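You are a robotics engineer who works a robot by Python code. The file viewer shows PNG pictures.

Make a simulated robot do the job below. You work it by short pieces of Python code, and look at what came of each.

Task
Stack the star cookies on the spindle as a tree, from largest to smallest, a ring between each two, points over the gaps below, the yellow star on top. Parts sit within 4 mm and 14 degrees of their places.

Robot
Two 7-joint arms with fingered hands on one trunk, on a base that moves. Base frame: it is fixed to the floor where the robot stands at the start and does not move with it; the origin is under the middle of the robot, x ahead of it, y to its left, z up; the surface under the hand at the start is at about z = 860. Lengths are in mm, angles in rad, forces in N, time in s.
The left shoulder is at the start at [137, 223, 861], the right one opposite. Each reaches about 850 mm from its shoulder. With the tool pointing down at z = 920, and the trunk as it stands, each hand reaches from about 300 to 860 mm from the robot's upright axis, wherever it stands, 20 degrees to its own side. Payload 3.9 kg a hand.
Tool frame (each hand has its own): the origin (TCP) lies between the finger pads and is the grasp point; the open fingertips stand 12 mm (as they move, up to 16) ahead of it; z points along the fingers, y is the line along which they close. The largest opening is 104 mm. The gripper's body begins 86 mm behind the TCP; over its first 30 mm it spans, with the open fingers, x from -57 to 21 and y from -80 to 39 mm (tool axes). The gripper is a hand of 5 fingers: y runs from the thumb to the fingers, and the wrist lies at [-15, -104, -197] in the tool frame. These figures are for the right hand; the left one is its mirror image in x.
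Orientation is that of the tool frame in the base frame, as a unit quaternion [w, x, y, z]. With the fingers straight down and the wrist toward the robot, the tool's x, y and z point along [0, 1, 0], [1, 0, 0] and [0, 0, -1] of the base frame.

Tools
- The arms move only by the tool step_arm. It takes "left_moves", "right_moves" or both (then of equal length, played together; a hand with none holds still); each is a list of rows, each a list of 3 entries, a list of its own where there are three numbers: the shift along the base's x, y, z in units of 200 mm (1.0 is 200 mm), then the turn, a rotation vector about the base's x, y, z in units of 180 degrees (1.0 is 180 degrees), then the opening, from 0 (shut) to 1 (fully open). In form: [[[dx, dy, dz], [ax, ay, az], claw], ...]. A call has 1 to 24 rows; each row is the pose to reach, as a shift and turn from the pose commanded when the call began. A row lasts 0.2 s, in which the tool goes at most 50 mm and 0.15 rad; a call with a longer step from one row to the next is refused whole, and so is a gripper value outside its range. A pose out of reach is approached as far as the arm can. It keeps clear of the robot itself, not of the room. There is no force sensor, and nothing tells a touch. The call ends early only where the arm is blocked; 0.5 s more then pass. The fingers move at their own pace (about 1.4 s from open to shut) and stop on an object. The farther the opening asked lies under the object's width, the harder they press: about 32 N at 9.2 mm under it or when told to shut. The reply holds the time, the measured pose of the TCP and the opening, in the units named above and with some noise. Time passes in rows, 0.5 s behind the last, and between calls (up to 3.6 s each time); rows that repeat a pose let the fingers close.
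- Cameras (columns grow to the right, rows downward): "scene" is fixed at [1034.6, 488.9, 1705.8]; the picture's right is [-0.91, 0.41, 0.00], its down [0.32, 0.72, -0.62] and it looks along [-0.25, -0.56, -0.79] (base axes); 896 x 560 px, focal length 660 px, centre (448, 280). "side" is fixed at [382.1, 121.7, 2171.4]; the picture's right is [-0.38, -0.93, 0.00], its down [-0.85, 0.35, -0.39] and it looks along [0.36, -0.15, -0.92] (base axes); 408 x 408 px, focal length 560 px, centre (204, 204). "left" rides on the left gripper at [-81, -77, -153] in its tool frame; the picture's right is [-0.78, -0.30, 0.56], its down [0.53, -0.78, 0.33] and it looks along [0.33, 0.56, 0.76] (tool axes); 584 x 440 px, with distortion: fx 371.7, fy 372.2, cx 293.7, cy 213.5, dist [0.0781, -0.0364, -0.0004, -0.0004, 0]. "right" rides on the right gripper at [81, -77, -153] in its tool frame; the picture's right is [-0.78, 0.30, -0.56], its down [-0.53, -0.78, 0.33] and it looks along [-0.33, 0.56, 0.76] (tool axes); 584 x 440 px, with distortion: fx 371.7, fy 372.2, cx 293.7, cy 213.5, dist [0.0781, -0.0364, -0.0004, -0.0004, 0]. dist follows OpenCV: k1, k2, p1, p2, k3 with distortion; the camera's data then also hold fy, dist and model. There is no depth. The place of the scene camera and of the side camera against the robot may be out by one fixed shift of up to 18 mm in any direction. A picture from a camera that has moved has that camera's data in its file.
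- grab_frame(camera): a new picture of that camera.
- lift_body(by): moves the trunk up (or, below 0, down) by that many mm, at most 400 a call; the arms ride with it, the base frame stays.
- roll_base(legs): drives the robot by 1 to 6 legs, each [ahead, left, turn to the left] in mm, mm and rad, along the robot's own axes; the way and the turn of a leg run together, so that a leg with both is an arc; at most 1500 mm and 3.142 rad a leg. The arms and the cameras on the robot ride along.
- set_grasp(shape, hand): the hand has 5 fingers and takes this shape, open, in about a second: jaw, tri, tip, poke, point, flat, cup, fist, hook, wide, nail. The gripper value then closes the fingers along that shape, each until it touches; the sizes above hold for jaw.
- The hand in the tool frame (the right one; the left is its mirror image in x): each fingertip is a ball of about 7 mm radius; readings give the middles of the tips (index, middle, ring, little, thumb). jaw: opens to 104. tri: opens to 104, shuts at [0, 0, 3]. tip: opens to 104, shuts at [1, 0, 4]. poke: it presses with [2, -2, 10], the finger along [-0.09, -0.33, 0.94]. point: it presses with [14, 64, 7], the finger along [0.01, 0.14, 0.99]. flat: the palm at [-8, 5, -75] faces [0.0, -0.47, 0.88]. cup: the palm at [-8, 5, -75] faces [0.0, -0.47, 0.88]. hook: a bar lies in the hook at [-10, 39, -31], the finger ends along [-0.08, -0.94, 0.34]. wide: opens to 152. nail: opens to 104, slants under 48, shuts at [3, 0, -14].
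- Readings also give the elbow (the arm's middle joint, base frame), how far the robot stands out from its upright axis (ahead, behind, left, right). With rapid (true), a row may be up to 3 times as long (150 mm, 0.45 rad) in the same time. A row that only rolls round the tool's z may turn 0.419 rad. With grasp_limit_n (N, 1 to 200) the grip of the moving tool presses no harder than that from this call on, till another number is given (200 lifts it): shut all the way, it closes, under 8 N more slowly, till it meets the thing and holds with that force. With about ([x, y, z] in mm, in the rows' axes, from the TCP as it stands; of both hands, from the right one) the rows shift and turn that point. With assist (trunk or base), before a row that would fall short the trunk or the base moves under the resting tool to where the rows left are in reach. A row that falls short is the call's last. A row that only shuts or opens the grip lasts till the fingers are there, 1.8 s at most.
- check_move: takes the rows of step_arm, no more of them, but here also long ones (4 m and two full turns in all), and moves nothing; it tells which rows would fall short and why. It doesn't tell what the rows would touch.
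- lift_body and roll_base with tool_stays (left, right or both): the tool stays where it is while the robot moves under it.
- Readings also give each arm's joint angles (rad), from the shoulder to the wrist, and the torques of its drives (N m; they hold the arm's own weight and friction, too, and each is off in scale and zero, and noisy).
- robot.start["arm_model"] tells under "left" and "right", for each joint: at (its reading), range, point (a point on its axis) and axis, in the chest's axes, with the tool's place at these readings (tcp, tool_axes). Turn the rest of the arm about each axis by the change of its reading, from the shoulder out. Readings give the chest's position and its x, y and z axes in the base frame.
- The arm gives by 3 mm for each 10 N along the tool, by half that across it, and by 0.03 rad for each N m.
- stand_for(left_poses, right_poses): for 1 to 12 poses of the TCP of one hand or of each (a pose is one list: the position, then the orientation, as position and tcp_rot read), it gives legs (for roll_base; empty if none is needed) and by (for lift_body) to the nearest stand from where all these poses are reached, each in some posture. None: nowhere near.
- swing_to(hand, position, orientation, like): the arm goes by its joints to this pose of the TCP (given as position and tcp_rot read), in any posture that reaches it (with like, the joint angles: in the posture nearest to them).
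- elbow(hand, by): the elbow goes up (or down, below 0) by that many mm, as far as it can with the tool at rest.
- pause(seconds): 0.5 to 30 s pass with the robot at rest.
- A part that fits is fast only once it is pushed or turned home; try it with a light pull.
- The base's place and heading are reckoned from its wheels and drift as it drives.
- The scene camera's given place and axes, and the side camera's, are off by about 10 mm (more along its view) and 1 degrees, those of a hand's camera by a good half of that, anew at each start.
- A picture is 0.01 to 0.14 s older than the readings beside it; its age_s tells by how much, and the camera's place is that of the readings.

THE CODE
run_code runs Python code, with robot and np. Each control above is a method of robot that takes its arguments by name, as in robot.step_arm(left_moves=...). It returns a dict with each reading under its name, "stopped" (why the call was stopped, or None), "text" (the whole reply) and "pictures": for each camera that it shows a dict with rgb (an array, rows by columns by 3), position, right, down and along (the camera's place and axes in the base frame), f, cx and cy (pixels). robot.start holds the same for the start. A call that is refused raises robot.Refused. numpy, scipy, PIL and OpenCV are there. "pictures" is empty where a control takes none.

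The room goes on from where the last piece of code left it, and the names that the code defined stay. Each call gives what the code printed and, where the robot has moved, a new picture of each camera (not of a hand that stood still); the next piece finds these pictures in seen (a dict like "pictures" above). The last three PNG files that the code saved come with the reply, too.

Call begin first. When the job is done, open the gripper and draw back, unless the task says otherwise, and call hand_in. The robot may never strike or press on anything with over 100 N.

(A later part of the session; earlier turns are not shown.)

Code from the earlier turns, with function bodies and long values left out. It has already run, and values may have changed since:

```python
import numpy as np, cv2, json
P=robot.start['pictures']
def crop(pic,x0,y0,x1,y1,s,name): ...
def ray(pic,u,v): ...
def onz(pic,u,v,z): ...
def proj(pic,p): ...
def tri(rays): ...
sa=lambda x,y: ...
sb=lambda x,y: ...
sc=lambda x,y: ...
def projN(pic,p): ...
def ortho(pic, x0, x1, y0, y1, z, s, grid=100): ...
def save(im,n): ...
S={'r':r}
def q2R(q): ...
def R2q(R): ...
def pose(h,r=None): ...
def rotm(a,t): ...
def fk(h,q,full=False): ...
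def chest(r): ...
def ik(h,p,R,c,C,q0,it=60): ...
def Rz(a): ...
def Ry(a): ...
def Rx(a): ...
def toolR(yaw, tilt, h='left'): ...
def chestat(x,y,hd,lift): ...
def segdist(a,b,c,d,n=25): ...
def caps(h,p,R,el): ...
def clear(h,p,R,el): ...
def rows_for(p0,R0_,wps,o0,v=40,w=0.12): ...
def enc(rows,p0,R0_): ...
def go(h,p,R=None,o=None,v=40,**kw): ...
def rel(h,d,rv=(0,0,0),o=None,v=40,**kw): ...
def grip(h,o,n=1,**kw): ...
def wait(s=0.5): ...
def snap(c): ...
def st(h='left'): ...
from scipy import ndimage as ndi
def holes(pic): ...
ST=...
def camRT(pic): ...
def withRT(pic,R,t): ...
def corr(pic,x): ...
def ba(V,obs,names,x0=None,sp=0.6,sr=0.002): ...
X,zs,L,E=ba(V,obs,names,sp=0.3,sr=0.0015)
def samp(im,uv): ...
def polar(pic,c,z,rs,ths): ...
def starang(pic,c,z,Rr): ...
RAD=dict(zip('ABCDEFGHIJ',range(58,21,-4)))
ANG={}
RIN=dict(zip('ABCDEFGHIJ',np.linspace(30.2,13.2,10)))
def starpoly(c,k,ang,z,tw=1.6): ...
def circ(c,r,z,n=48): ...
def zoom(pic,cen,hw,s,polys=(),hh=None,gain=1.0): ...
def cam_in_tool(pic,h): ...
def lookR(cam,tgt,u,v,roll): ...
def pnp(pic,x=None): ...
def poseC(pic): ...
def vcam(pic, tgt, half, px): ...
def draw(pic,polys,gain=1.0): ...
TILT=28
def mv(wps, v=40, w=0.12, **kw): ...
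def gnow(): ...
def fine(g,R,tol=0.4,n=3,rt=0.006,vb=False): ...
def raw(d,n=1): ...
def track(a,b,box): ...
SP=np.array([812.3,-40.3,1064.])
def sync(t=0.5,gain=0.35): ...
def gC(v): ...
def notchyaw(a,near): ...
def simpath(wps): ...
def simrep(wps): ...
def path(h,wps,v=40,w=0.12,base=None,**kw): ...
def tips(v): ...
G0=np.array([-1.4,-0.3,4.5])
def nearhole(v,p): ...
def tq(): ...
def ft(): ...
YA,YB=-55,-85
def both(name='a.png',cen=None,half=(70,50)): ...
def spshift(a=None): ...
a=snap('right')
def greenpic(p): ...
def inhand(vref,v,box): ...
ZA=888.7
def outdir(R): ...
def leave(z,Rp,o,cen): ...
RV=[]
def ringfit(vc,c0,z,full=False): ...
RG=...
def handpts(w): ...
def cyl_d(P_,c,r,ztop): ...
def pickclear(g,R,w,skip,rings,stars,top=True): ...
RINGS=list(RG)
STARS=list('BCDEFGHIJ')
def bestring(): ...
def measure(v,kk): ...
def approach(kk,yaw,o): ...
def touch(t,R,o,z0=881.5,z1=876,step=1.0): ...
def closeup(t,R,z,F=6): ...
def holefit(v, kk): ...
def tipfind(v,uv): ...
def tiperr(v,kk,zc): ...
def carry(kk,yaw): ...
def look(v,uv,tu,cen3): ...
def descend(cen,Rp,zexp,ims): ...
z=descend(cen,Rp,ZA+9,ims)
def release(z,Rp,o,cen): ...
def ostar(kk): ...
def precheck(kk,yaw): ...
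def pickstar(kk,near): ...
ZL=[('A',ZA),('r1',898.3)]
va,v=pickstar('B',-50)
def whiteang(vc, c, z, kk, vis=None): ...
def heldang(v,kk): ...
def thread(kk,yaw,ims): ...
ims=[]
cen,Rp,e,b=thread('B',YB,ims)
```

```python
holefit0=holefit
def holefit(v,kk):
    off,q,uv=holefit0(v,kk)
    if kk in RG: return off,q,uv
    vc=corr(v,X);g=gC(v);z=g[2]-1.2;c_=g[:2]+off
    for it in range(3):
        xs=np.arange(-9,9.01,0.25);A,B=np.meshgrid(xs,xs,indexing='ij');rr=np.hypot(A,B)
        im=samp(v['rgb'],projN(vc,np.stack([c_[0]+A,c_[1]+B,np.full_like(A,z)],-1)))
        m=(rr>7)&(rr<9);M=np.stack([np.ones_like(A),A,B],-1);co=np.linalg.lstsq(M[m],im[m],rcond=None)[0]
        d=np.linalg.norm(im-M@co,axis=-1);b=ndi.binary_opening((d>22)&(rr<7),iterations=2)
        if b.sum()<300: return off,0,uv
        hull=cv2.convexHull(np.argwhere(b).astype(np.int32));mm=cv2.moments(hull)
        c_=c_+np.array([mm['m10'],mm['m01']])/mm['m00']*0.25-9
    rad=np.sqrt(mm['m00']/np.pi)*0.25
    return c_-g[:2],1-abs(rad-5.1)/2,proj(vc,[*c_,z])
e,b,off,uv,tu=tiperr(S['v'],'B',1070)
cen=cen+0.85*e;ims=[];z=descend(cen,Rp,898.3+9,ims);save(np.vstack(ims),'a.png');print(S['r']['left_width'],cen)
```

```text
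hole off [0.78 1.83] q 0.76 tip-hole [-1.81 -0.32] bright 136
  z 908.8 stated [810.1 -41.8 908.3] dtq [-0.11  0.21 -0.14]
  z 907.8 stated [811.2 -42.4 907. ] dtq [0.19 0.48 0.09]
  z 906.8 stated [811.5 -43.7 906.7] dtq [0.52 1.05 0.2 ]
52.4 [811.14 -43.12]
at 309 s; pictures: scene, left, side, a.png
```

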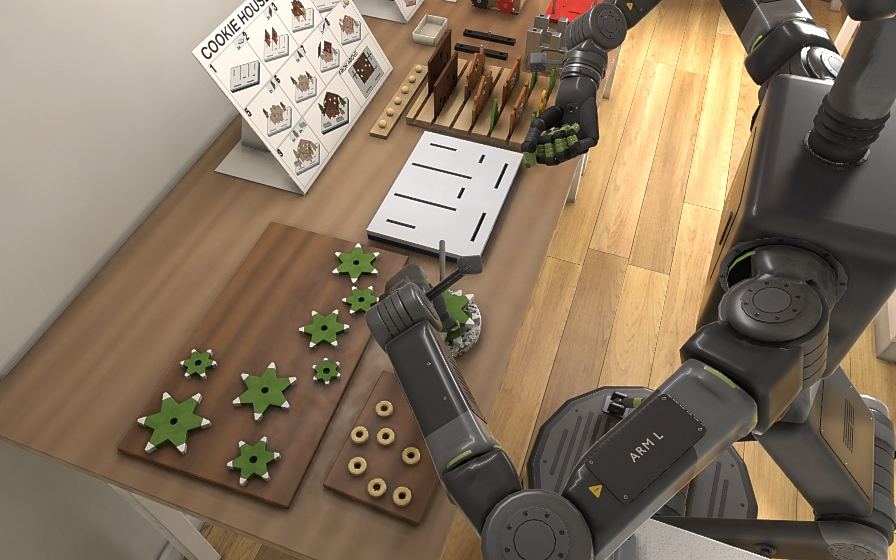

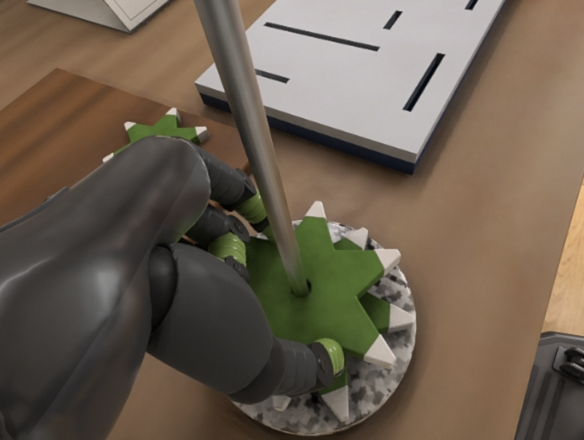

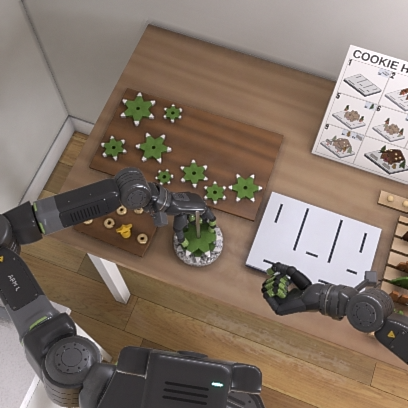

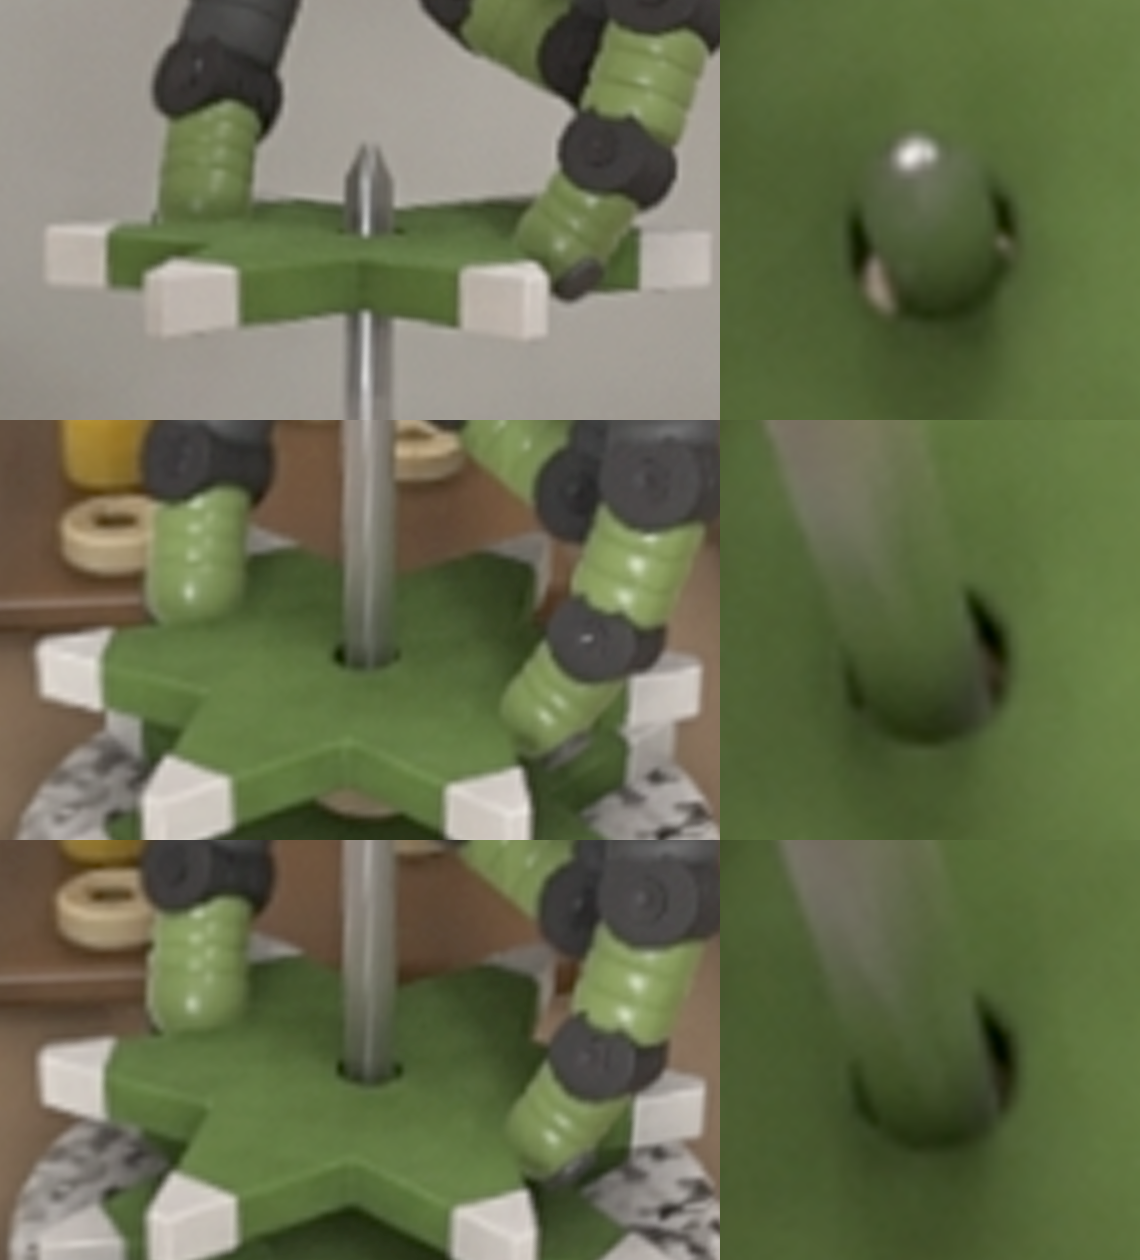

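```python
def pickring():
    kk,yaw,c_=bestring();print(kk,yaw,'clearance',c_)
    if c_<3: raise RuntimeError('no room')
    precheck(kk,yaw);t,R=approach(kk,yaw,0.34);z=touch(t,R,0.34);va,v=closeup(t,R,z,5)
    if abs(S['r']['left_width']-23)>5: raise RuntimeError('not held')
    RINGS.remove(kk);return kk,va,v
leave(z,Rp,ostar('B'),cen);ZL.append(('B',907.3))
kk,va,v=pickring()
save(np.hstack([zoom(x,(300,285),60,4) for x in (va,v)]),'b.png')
ims=[];cen,Rp,e,b=thread(kk,YA,ims);save(np.vstack(ims),'a.png')
```

```text
r3 -50 clearance 12
r3 yaw -50 ik 0.000 margin 0.63 elbow [ 849.  484. 1128.] {'fore': 243, 'wrist': 199, 'cam': 158, 'hand': 168}
r3 aim [ 0.28 -2.3 ] [ 1.11 -1.11] elbow [850.9, 481.2, 1135.5]
  z 880.5 stated 879.9 dtq [ 0.   -0.02 -0.06]
  z 879.5 stated 879.5 dtq [0.8  0.7  0.26]
width 20.7 20.5 [  0.1  16.8   4.    0.3 -17.2   3. ]
  held [ 2.55 -0.46] q 0.76 20.5
  hole off [ 2.39 -0.51] q 0.76 tip-hole [-1.23  1.61] bright 144
at 332 s; pictures: scene, left, side, b.png, a.png
```

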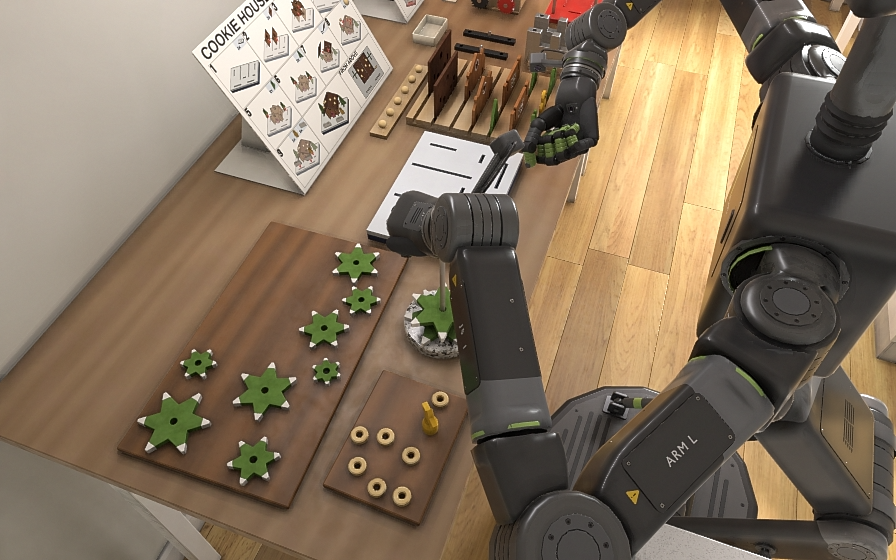

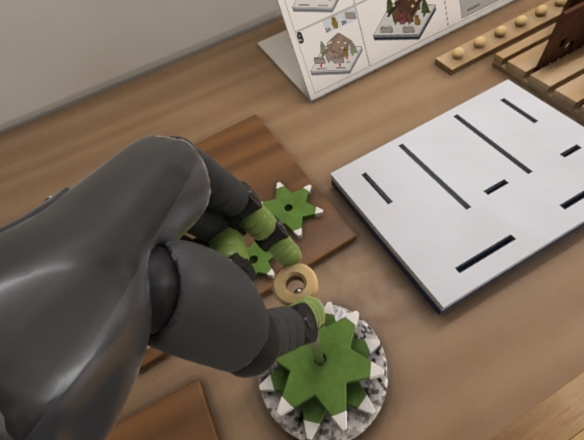

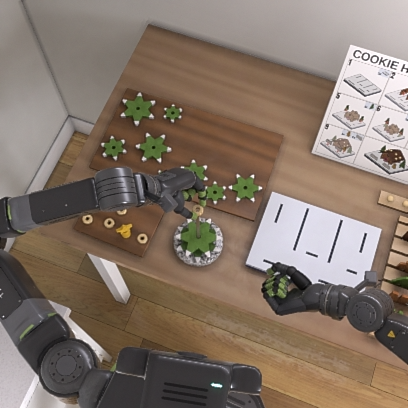

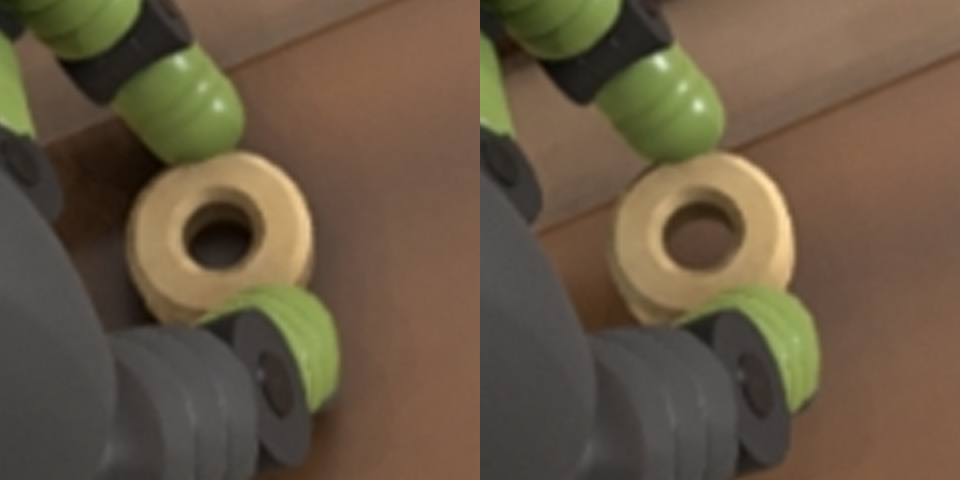

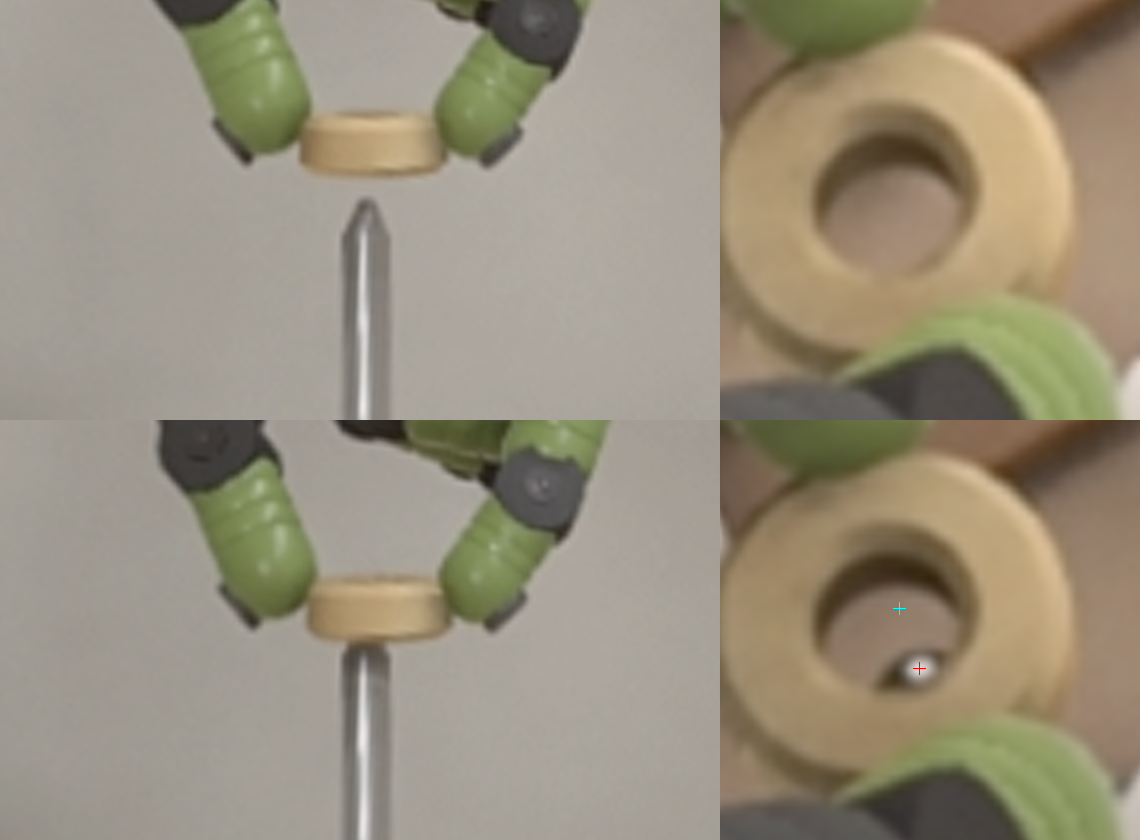

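```python
SP[:2]=(812.7,-41.1)
def refine(kk,cen,Rp,e,ims):
    cen=cen+0.8*e
    if np.linalg.norm(e)>1.2:
        mv([([*cen,1068.5],Rp,0)],v=2);v=sync(0.5,gain=0);e2,b,off,uv,tu=tiperr(v,kk,1068.5);ims.append(look(v,uv,tu,SP))
        if b<115 or np.linalg.norm(e2)>3: raise RuntimeError('tip not clear')
        cen=cen+0.45*e2
    return cen
ims=[];cen=refine(kk,cen,Rp,e,ims);z=descend(cen,Rp,ZL[-1][1]+9.3,ims);save(np.vstack(ims),'a.png');print(S['r']['left_width'],cen)
release(z,Rp,0.34,cen);ZL.append((kk,z+0.7))
va,v=pickstar('C',0);print('in hand',heldang(v,'C'))
save(np.hstack([zoom(x,(310,285),110,2.5,hh=120) for x in (va,v)]),'b.png')
```

```text
hole off [ 2.55 -0.26] q 0.75 tip-hole [-0.4  -0.61] bright 152
  z 918.1 stated [809.2 -39.5 918.2] dtq [ 0.58  0.36 -0.11]
  z 917.1 stated [809.9 -40.7 918.9] dtq [ 0.45 -0.01 -0.19]
  z 916.1 stated [809.6 -39.6 917.1] dtq [ 0.45  0.26 -0.11]
  z 915.1 stated [810.  -40.7 916.6] dtq [ 0.69  0.03 -0.16]
  z 914.1 stated [808.2 -40.2 916.6] dtq [1.21 0.67 0.17]
20.6 [809.59 -40.33]
C yaw 3.6 ik 0.000 margin 0.86 elbow [ 901.  284. 1077.] {'fore': 235, 'wrist': 268, 'cam': 274, 'hand': 337}
C aim [0.03 1.17] [-0.85  1.23] elbow [906.3, 289.7, 1094.3]
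  z 880.5 stated 882.5 dtq [ 0.36 -0.59  0.03]
  z 879.5 stated 878.8 dtq [ 1.24 -0.19 -0.06]
  z 878.5 stated 880.0 dtq [ 0.76 -0.26 -0.08]
  z 877.5 stated 878.9 dtq [1.12 0.27 0.01]
  z 876.5 stated 878.6 dtq [2.77 0.62 0.26]
width 51.8 50.5 [ -0.3  29.8   4.3   0.1 -36.    3.4]
left [1220.5  -30.4  905.2] w 50.5 q [ 1.36  0.88 -1.33  0.99  1.   -0.8   1.32] el [908.4, 294.8, 1097.9] chest [396.3, 167.5, 1153.0] {'fore': 240, 'wrist': 267, 'cam': 274, 'hand': 335}
in hand (np.float64(-1.440595578147498), np.float64(0.921679568704972))
at 363 s; pictures: scene, left, side, a.png, b.png
```

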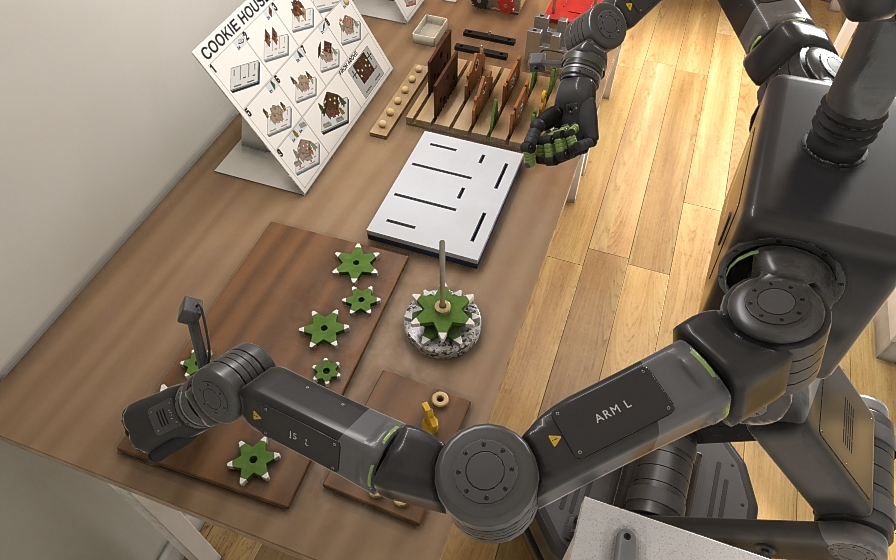

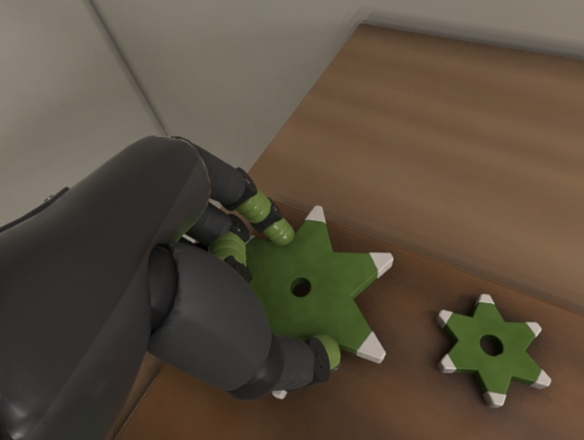

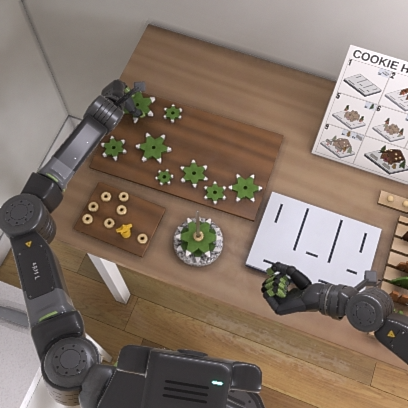

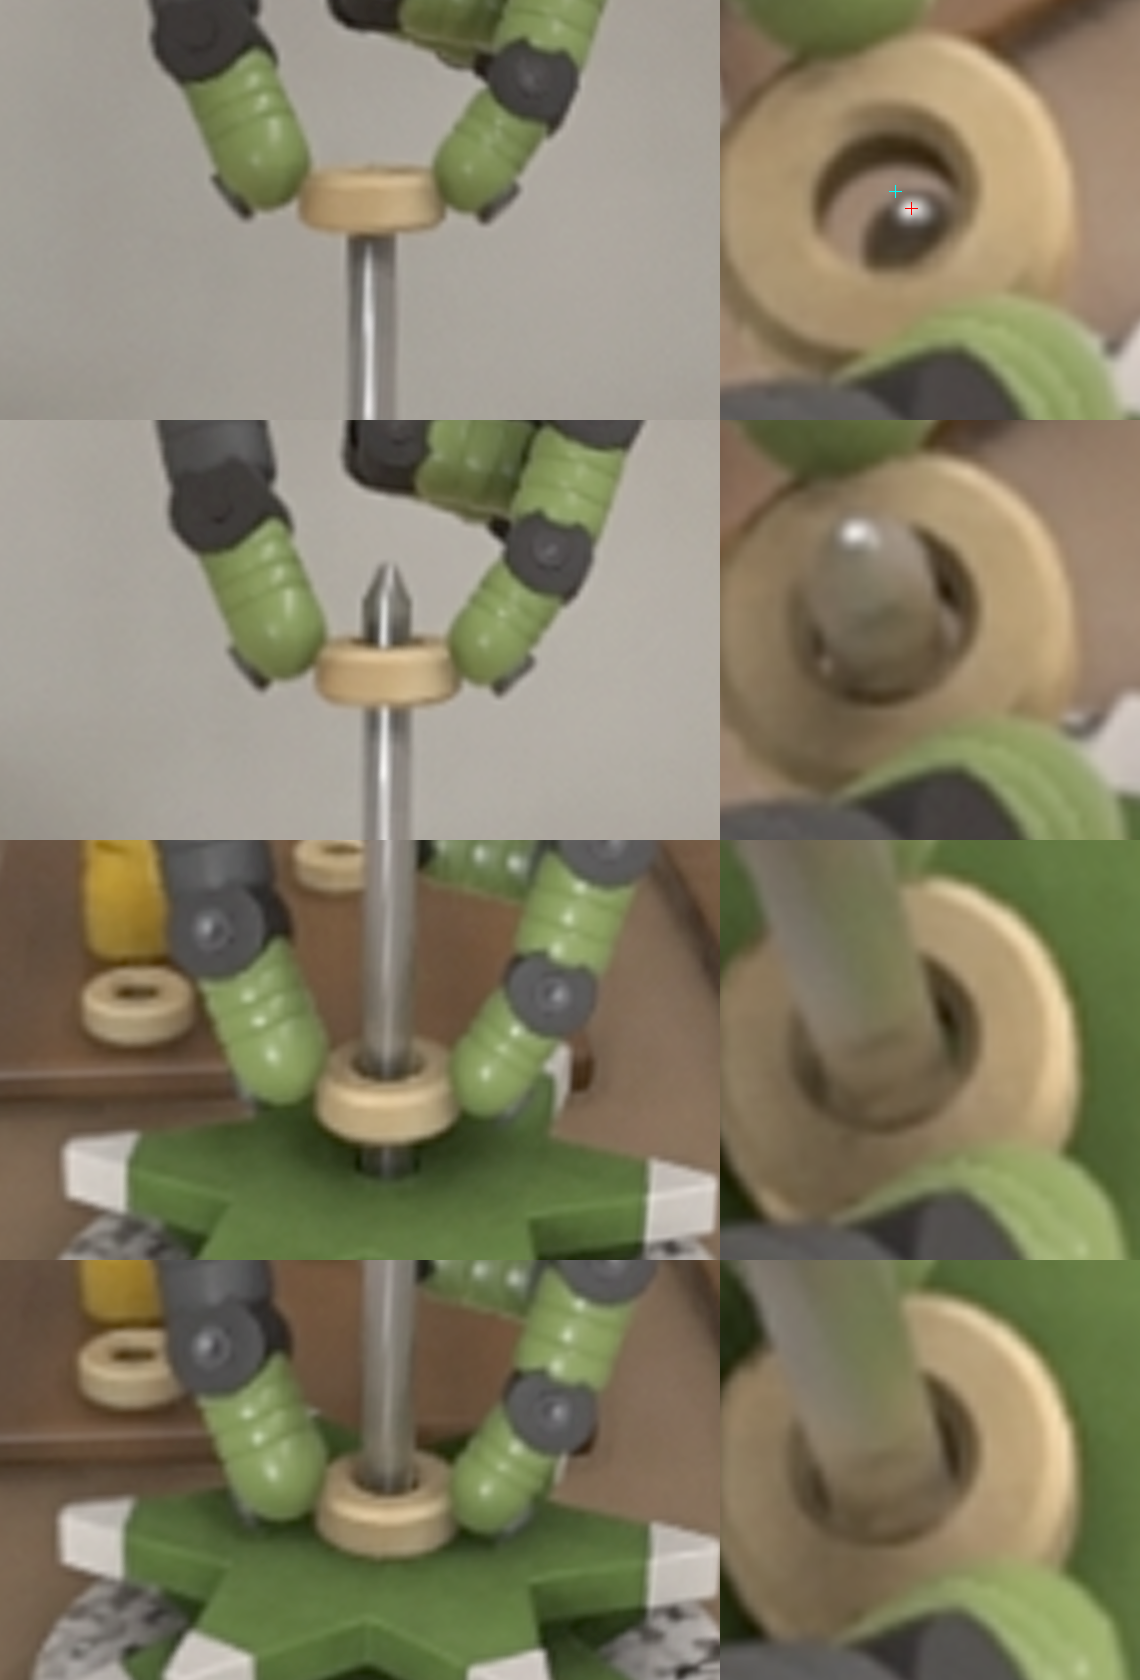

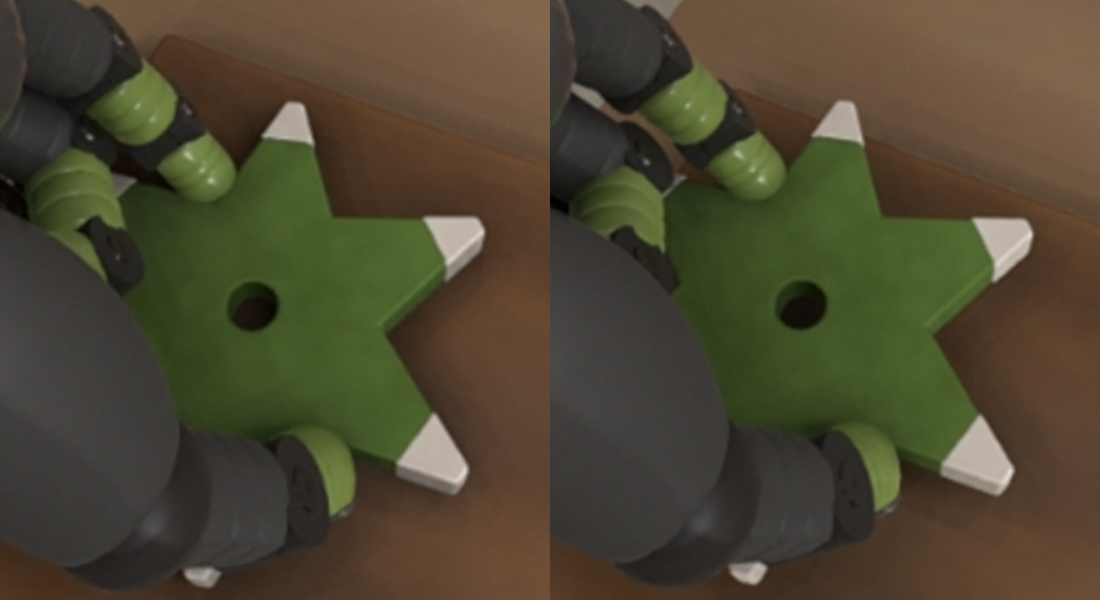

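```python
def put(kk,yaw,zexp):
    ims=[];cen,Rp,e,b=thread(kk,yaw,ims)
    try:
        if b<115 or np.linalg.norm(e)>3.6: raise RuntimeError('tip not clear')
        cen=refine(kk,cen,Rp,e,ims);z=descend(cen,Rp,zexp,ims)
    finally:
        save(np.vstack([cv2.resize(i,None,fx=0.6,fy=0.6,interpolation=cv2.INTER_AREA) for i in ims]),'put_%s.png'%('ring' if kk in RG else 'star'))
    w=S['r']['left_width'];print(kk,'seated at',round(z,1),'width',w)
    if kk in RG: release(z,Rp,0.34,cen)
    else: leave(z,Rp,ostar(kk),cen)
    ZL.append((kk,z+0.7))
def nextz(): return 0.5*(888.5+9*len(ZL))+0.5*(ZL[-1][1]+9)
put('C',YA+1.5,nextz())
kk,va,v=pickring()
save(np.hstack([zoom(x,(300,285),60,3) for x in (va,v)]),'b.png')
```

```text
held [0.   0.94] q 0.79 49.5
  hole off [-0.02  0.97] q 0.80 tip-hole [ 0.27 -0.23] bright 153
  z 925.6 stated [813.6 -42.8 925.9] dtq [ 0.1   0.41 -0.08]
  z 924.6 stated [813.2 -42.9 925.6] dtq [-0.16 -0.01  0.17]
  z 923.6 stated [813.3 -43.3 925.1] dtq [0.75 0.42 0.03]
  z 922.6 stated [814.4 -43.1 924.4] dtq [1.98 1.58 0.14]
C seated at 922.6 width 49.7
r5 -110 clearance 13
r5 yaw -110 ik 0.000 margin 0.45 elbow [ 888.  382. 1073.] {'fore': 294, 'wrist': 238, 'cam': 249, 'hand': 175}
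r5 aim [0. 0.] [-0.91  0.33] elbow [893.7, 386.1, 1096.0]
  z 880.5 stated 880.4 dtq [ 0.2  -0.04 -0.03]
  z 879.5 stated 879.2 dtq [ 0.3  -0.8  -0.06]
  z 878.5 stated 878.9 dtq [ 0.54 -0.56 -0.04]
  z 877.5 stated 878.7 dtq [ 0.88  0.48 -0.15]
  z 876.5 stated 878.2 dtq [ 2.66  1.68 -0.21]
width 19.1 16.5 [ -1.4  15.9   4.   -1.1 -17.8   3. ]
Traceback (most recent call last):
  File "code48", line 15, in <module>
    kk,va,v=pickring()
            ~~~~~~~~^^
  File "code46", line 6, in pickring
    if abs(S['r']['left_width']-23)>5: raise RuntimeError('not held')
                                       ^^^^^^^^^^^^^^^^^^^^^^^^^^^^^^
RuntimeError: not held
at 398 s; pictures: scene, right, left, side, put_star.png
```

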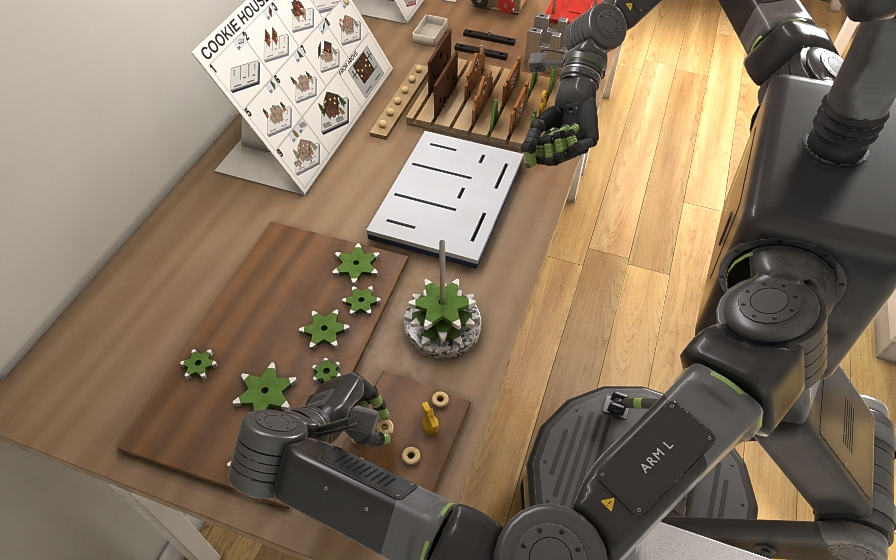

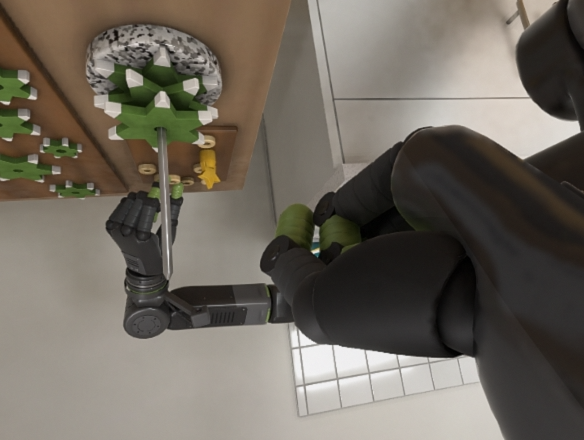

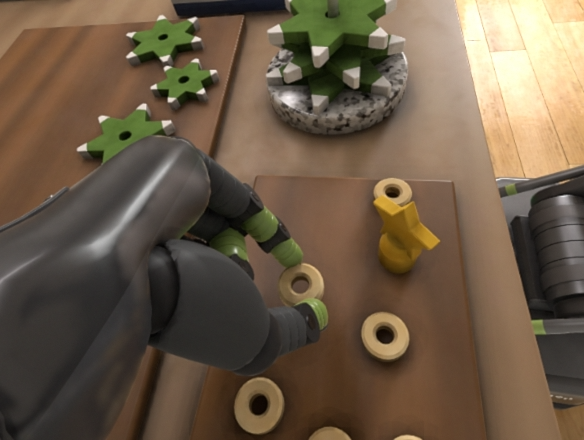

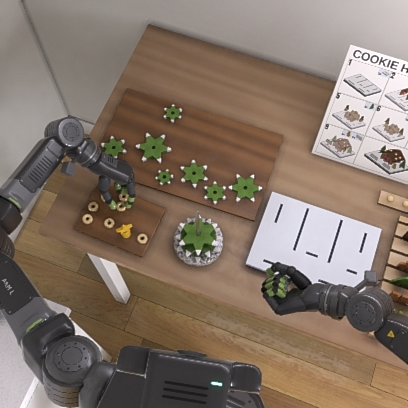

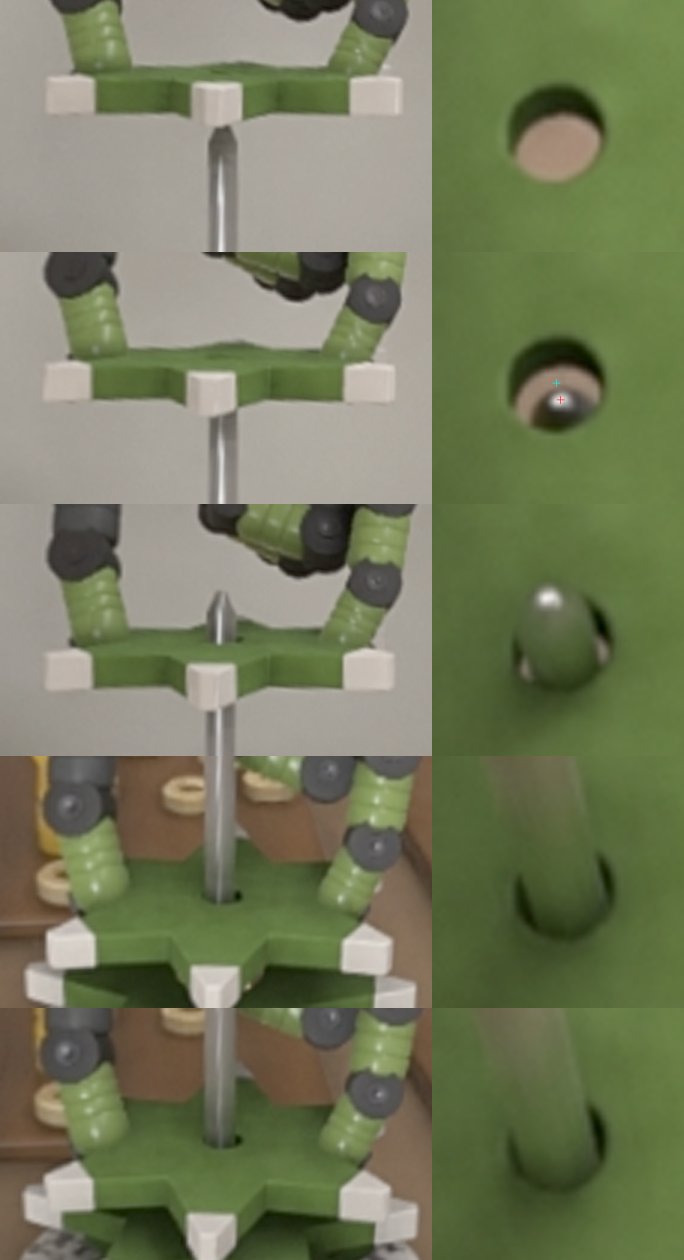

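```python
v=sync();print(holefit(v,'r5'),S['r']['left_width'],ft().ravel(),gC(v))
save(zoom(v,(300,285),60,6),'a.png')
```

```text
(array([-0.96, -0.9 ]), np.float64(0.6558100362497983), array([300.58, 281.82])) 16.5 [ -1.4  15.9   4.   -1.1 -17.8   3. ] [961.81 104.68 902.2 ]
at 399 s; pictures: scene, side, a.png
```

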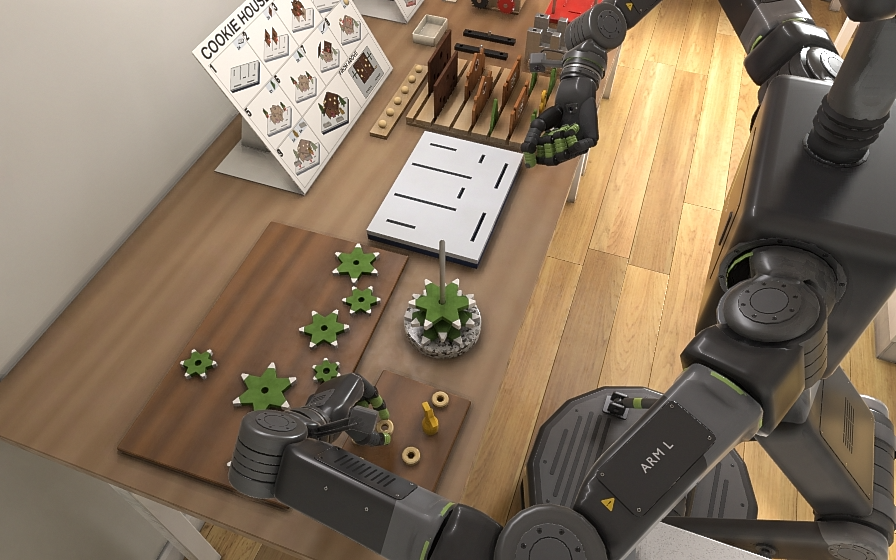

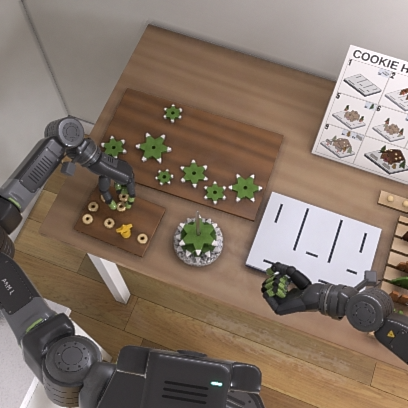

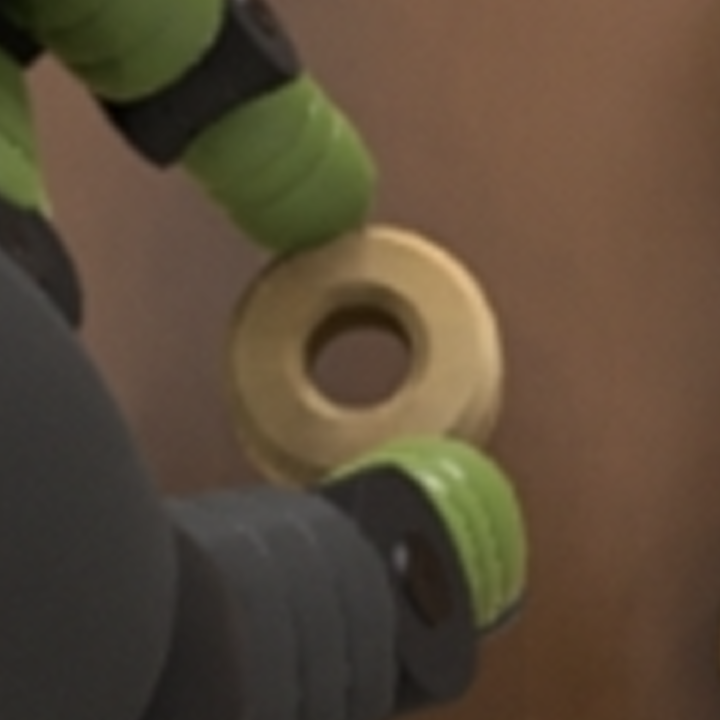

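```python
def pickring():
    kk,yaw,c_=bestring();print(kk,yaw,'clearance',c_)
    if c_<3: raise RuntimeError('no room')
    precheck(kk,yaw);t,R=approach(kk,yaw,0.34);z=touch(t,R,0.34);va,v=closeup(t,R,z,5)
    f=ft();gap=f[0,1]-f[1,1]
    if not 29<gap<41 or holefit(v,kk)[1]<0.5: raise RuntimeError('not held')
    RINGS.remove(kk);return kk,va,v
def pickstar(kk,near):
    yaw=notchyaw(ANG[kk],near);precheck(kk,yaw);o=ostar(kk)
    t,R=approach(kk,yaw,o);z=touch(t,R,o);va,v=closeup(t,R,z,6);st()
    save(np.hstack([zoom(x,(310,285),110,2,hh=120) for x in (va,v)]),'b.png')
    f=ft();gap=f[0,1]-f[1,1]
    if abs(gap-14-2*RIN[kk])>6 or holefit(v,kk)[1]<0.5: raise RuntimeError('not held')
    STARS.remove(kk);a,q=heldang(v,kk);print('in hand',round(a,1),round(q,2))
    if abs(a)>8: raise RuntimeError('turned in hand')
    return a
RINGS.remove('r5');put('r5',YA,nextz())
a=pickstar('D',-30);put('D',YB+0.5-a,nextz())
```

```text
held [-4.01  3.28] q 0.12 0.1
Traceback (most recent call last):
  File "code50", line 18, in <module>
    RINGS.remove('r5');put('r5',YA,nextz())
                       ~~~^^^^^^^^^^^^^^^^^
  File "code48", line 3, in put
    ims=[];cen,Rp,e,b=thread(kk,yaw,ims)
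                      ~~~~~~^^^^^^^^^^^^
  File "code44", line 13, in thread
    cen,Rp=carry(kk,yaw);ims.append(look(S['v'],None,None,SP))
           ~~~~~^^^^^^^^
  File "code41", line 33, in carry
    if q<0.45: raise RuntimeError('hole not seen')
               ^^^^^^^^^^^^^^^^^^^^^^^^^^^^^^^^^^^
RuntimeError: hole not seen
at 404 s; pictures: scene, left, side
```

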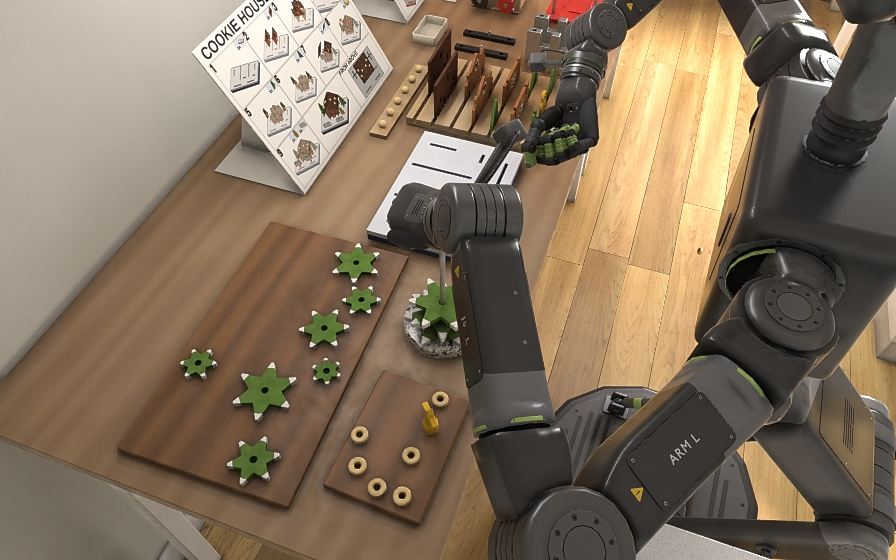

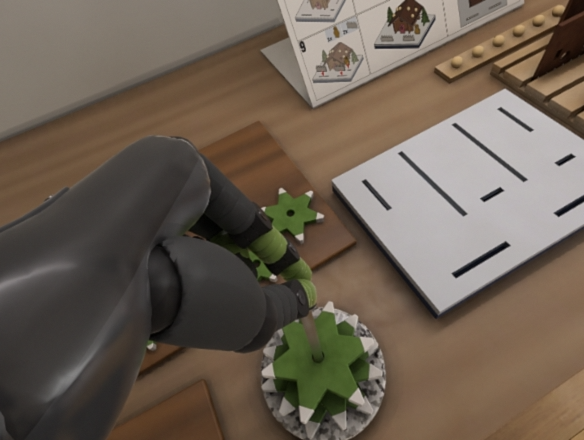

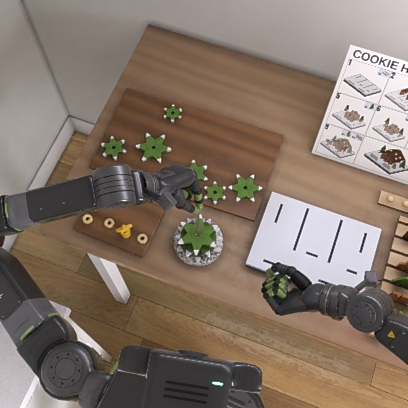

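```python
ps=[seen['scene']]
for i in range(3):
    wait(1.5);ps.append(snap('scene'))
save(np.hstack([zoom(p,(690,220),70,3,hh=130) for p in ps]),'a.png')
print(onz(ps[0],700,250,10))
```

```text
[-343.43 -486.34   10.  ]
at 409 s; pictures: scene, side, a.png
```

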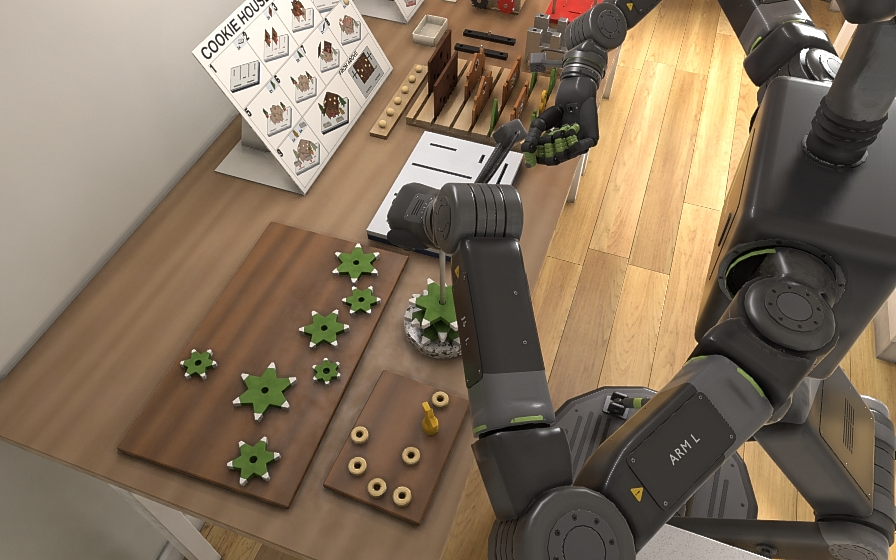

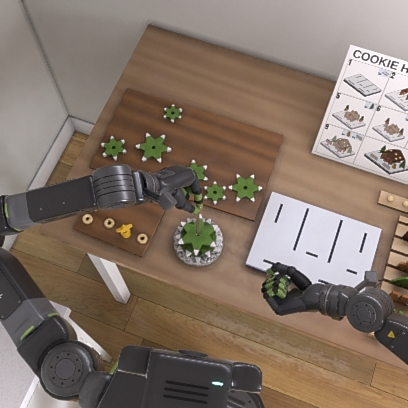

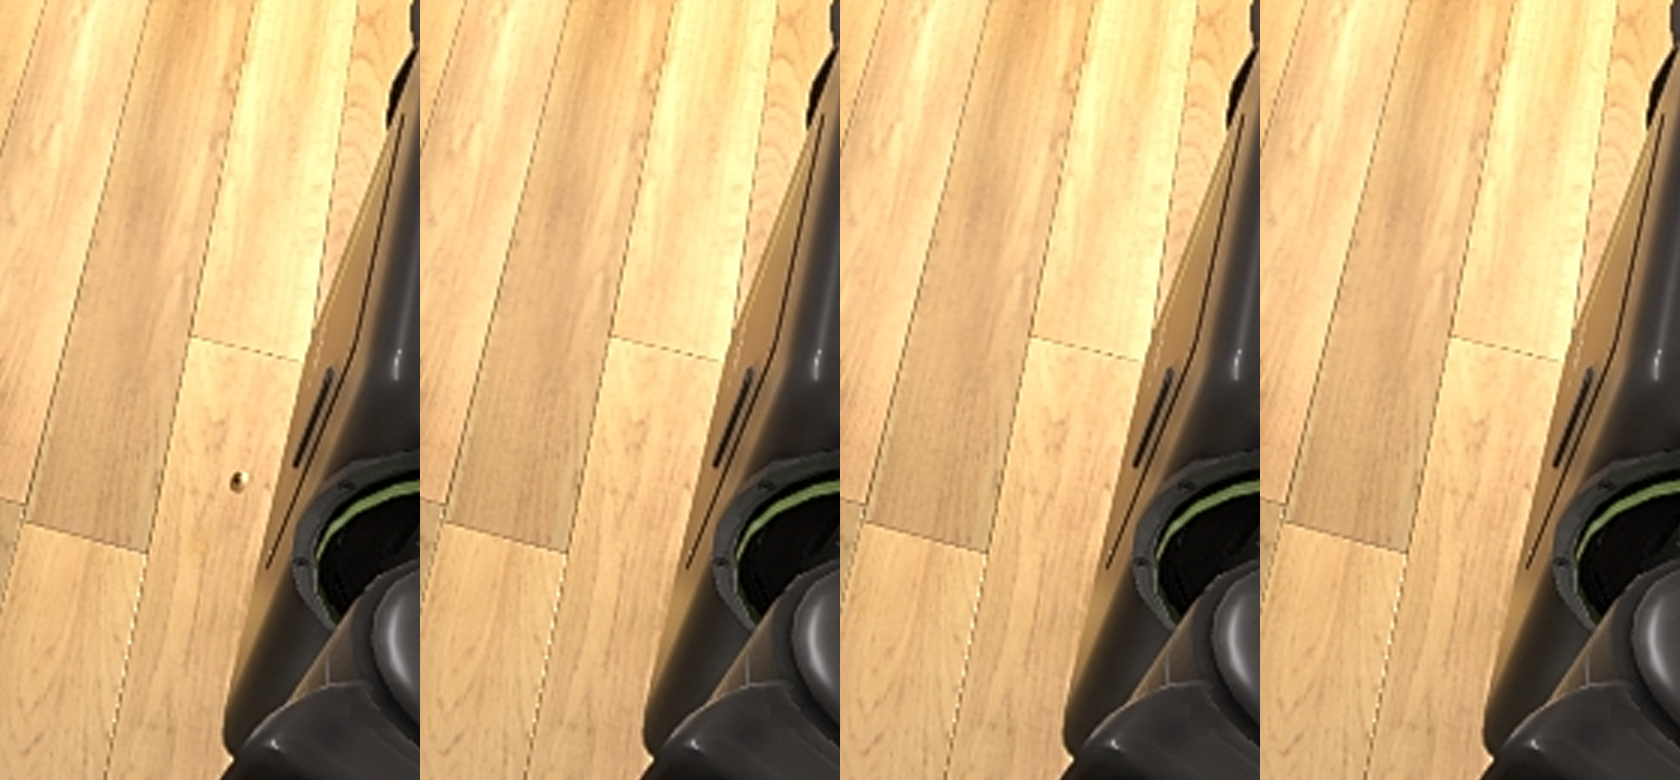

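```python
wait(10);p1=snap('scene')
ref=P['scene']['rgb'].astype(float)
def sdiff(a,b):
    d=np.abs(ndi.gaussian_filter(a['rgb'].astype(float),(0.8,0.8,0))-ndi.gaussian_filter(b['rgb'].astype(float),(0.8,0.8,0))).max(-1);return d
d=sdiff(p1,ps[0]);lab,n=ndi.label(d>14);print([(np.array(ndi.center_of_mass(lab==i))[::-1].round(),int((lab==i).sum())) for i in range(1,n+1) if (lab==i).sum()>4])
crop(p1,560,0,896,300,4,'a.png')
crop(P['scene'],560,0,896,300,4,'b.png')
for uv in [(896,0),(896,100),(830,60),(896,330),(700,0),(620,0)]: print(uv,onz(p1,*uv,0))
```

```text
[(array([699., 251.]), 48), (array([686., 272.]), 24)]
(896, 0) [-2243.54 -1411.2      0.  ]
(896, 100) [-1613.52  -825.36     0.  ]
(830, 60) [-1574.28 -1158.08     0.  ]
(896, 330) [-699.97   24.12    0.  ]
(700, 0) [-1366.21 -1808.69     0.  ]
(620, 0) [-1008.11 -1970.93     0.  ]
at 419 s; pictures: scene, side, a.png, b.png
```

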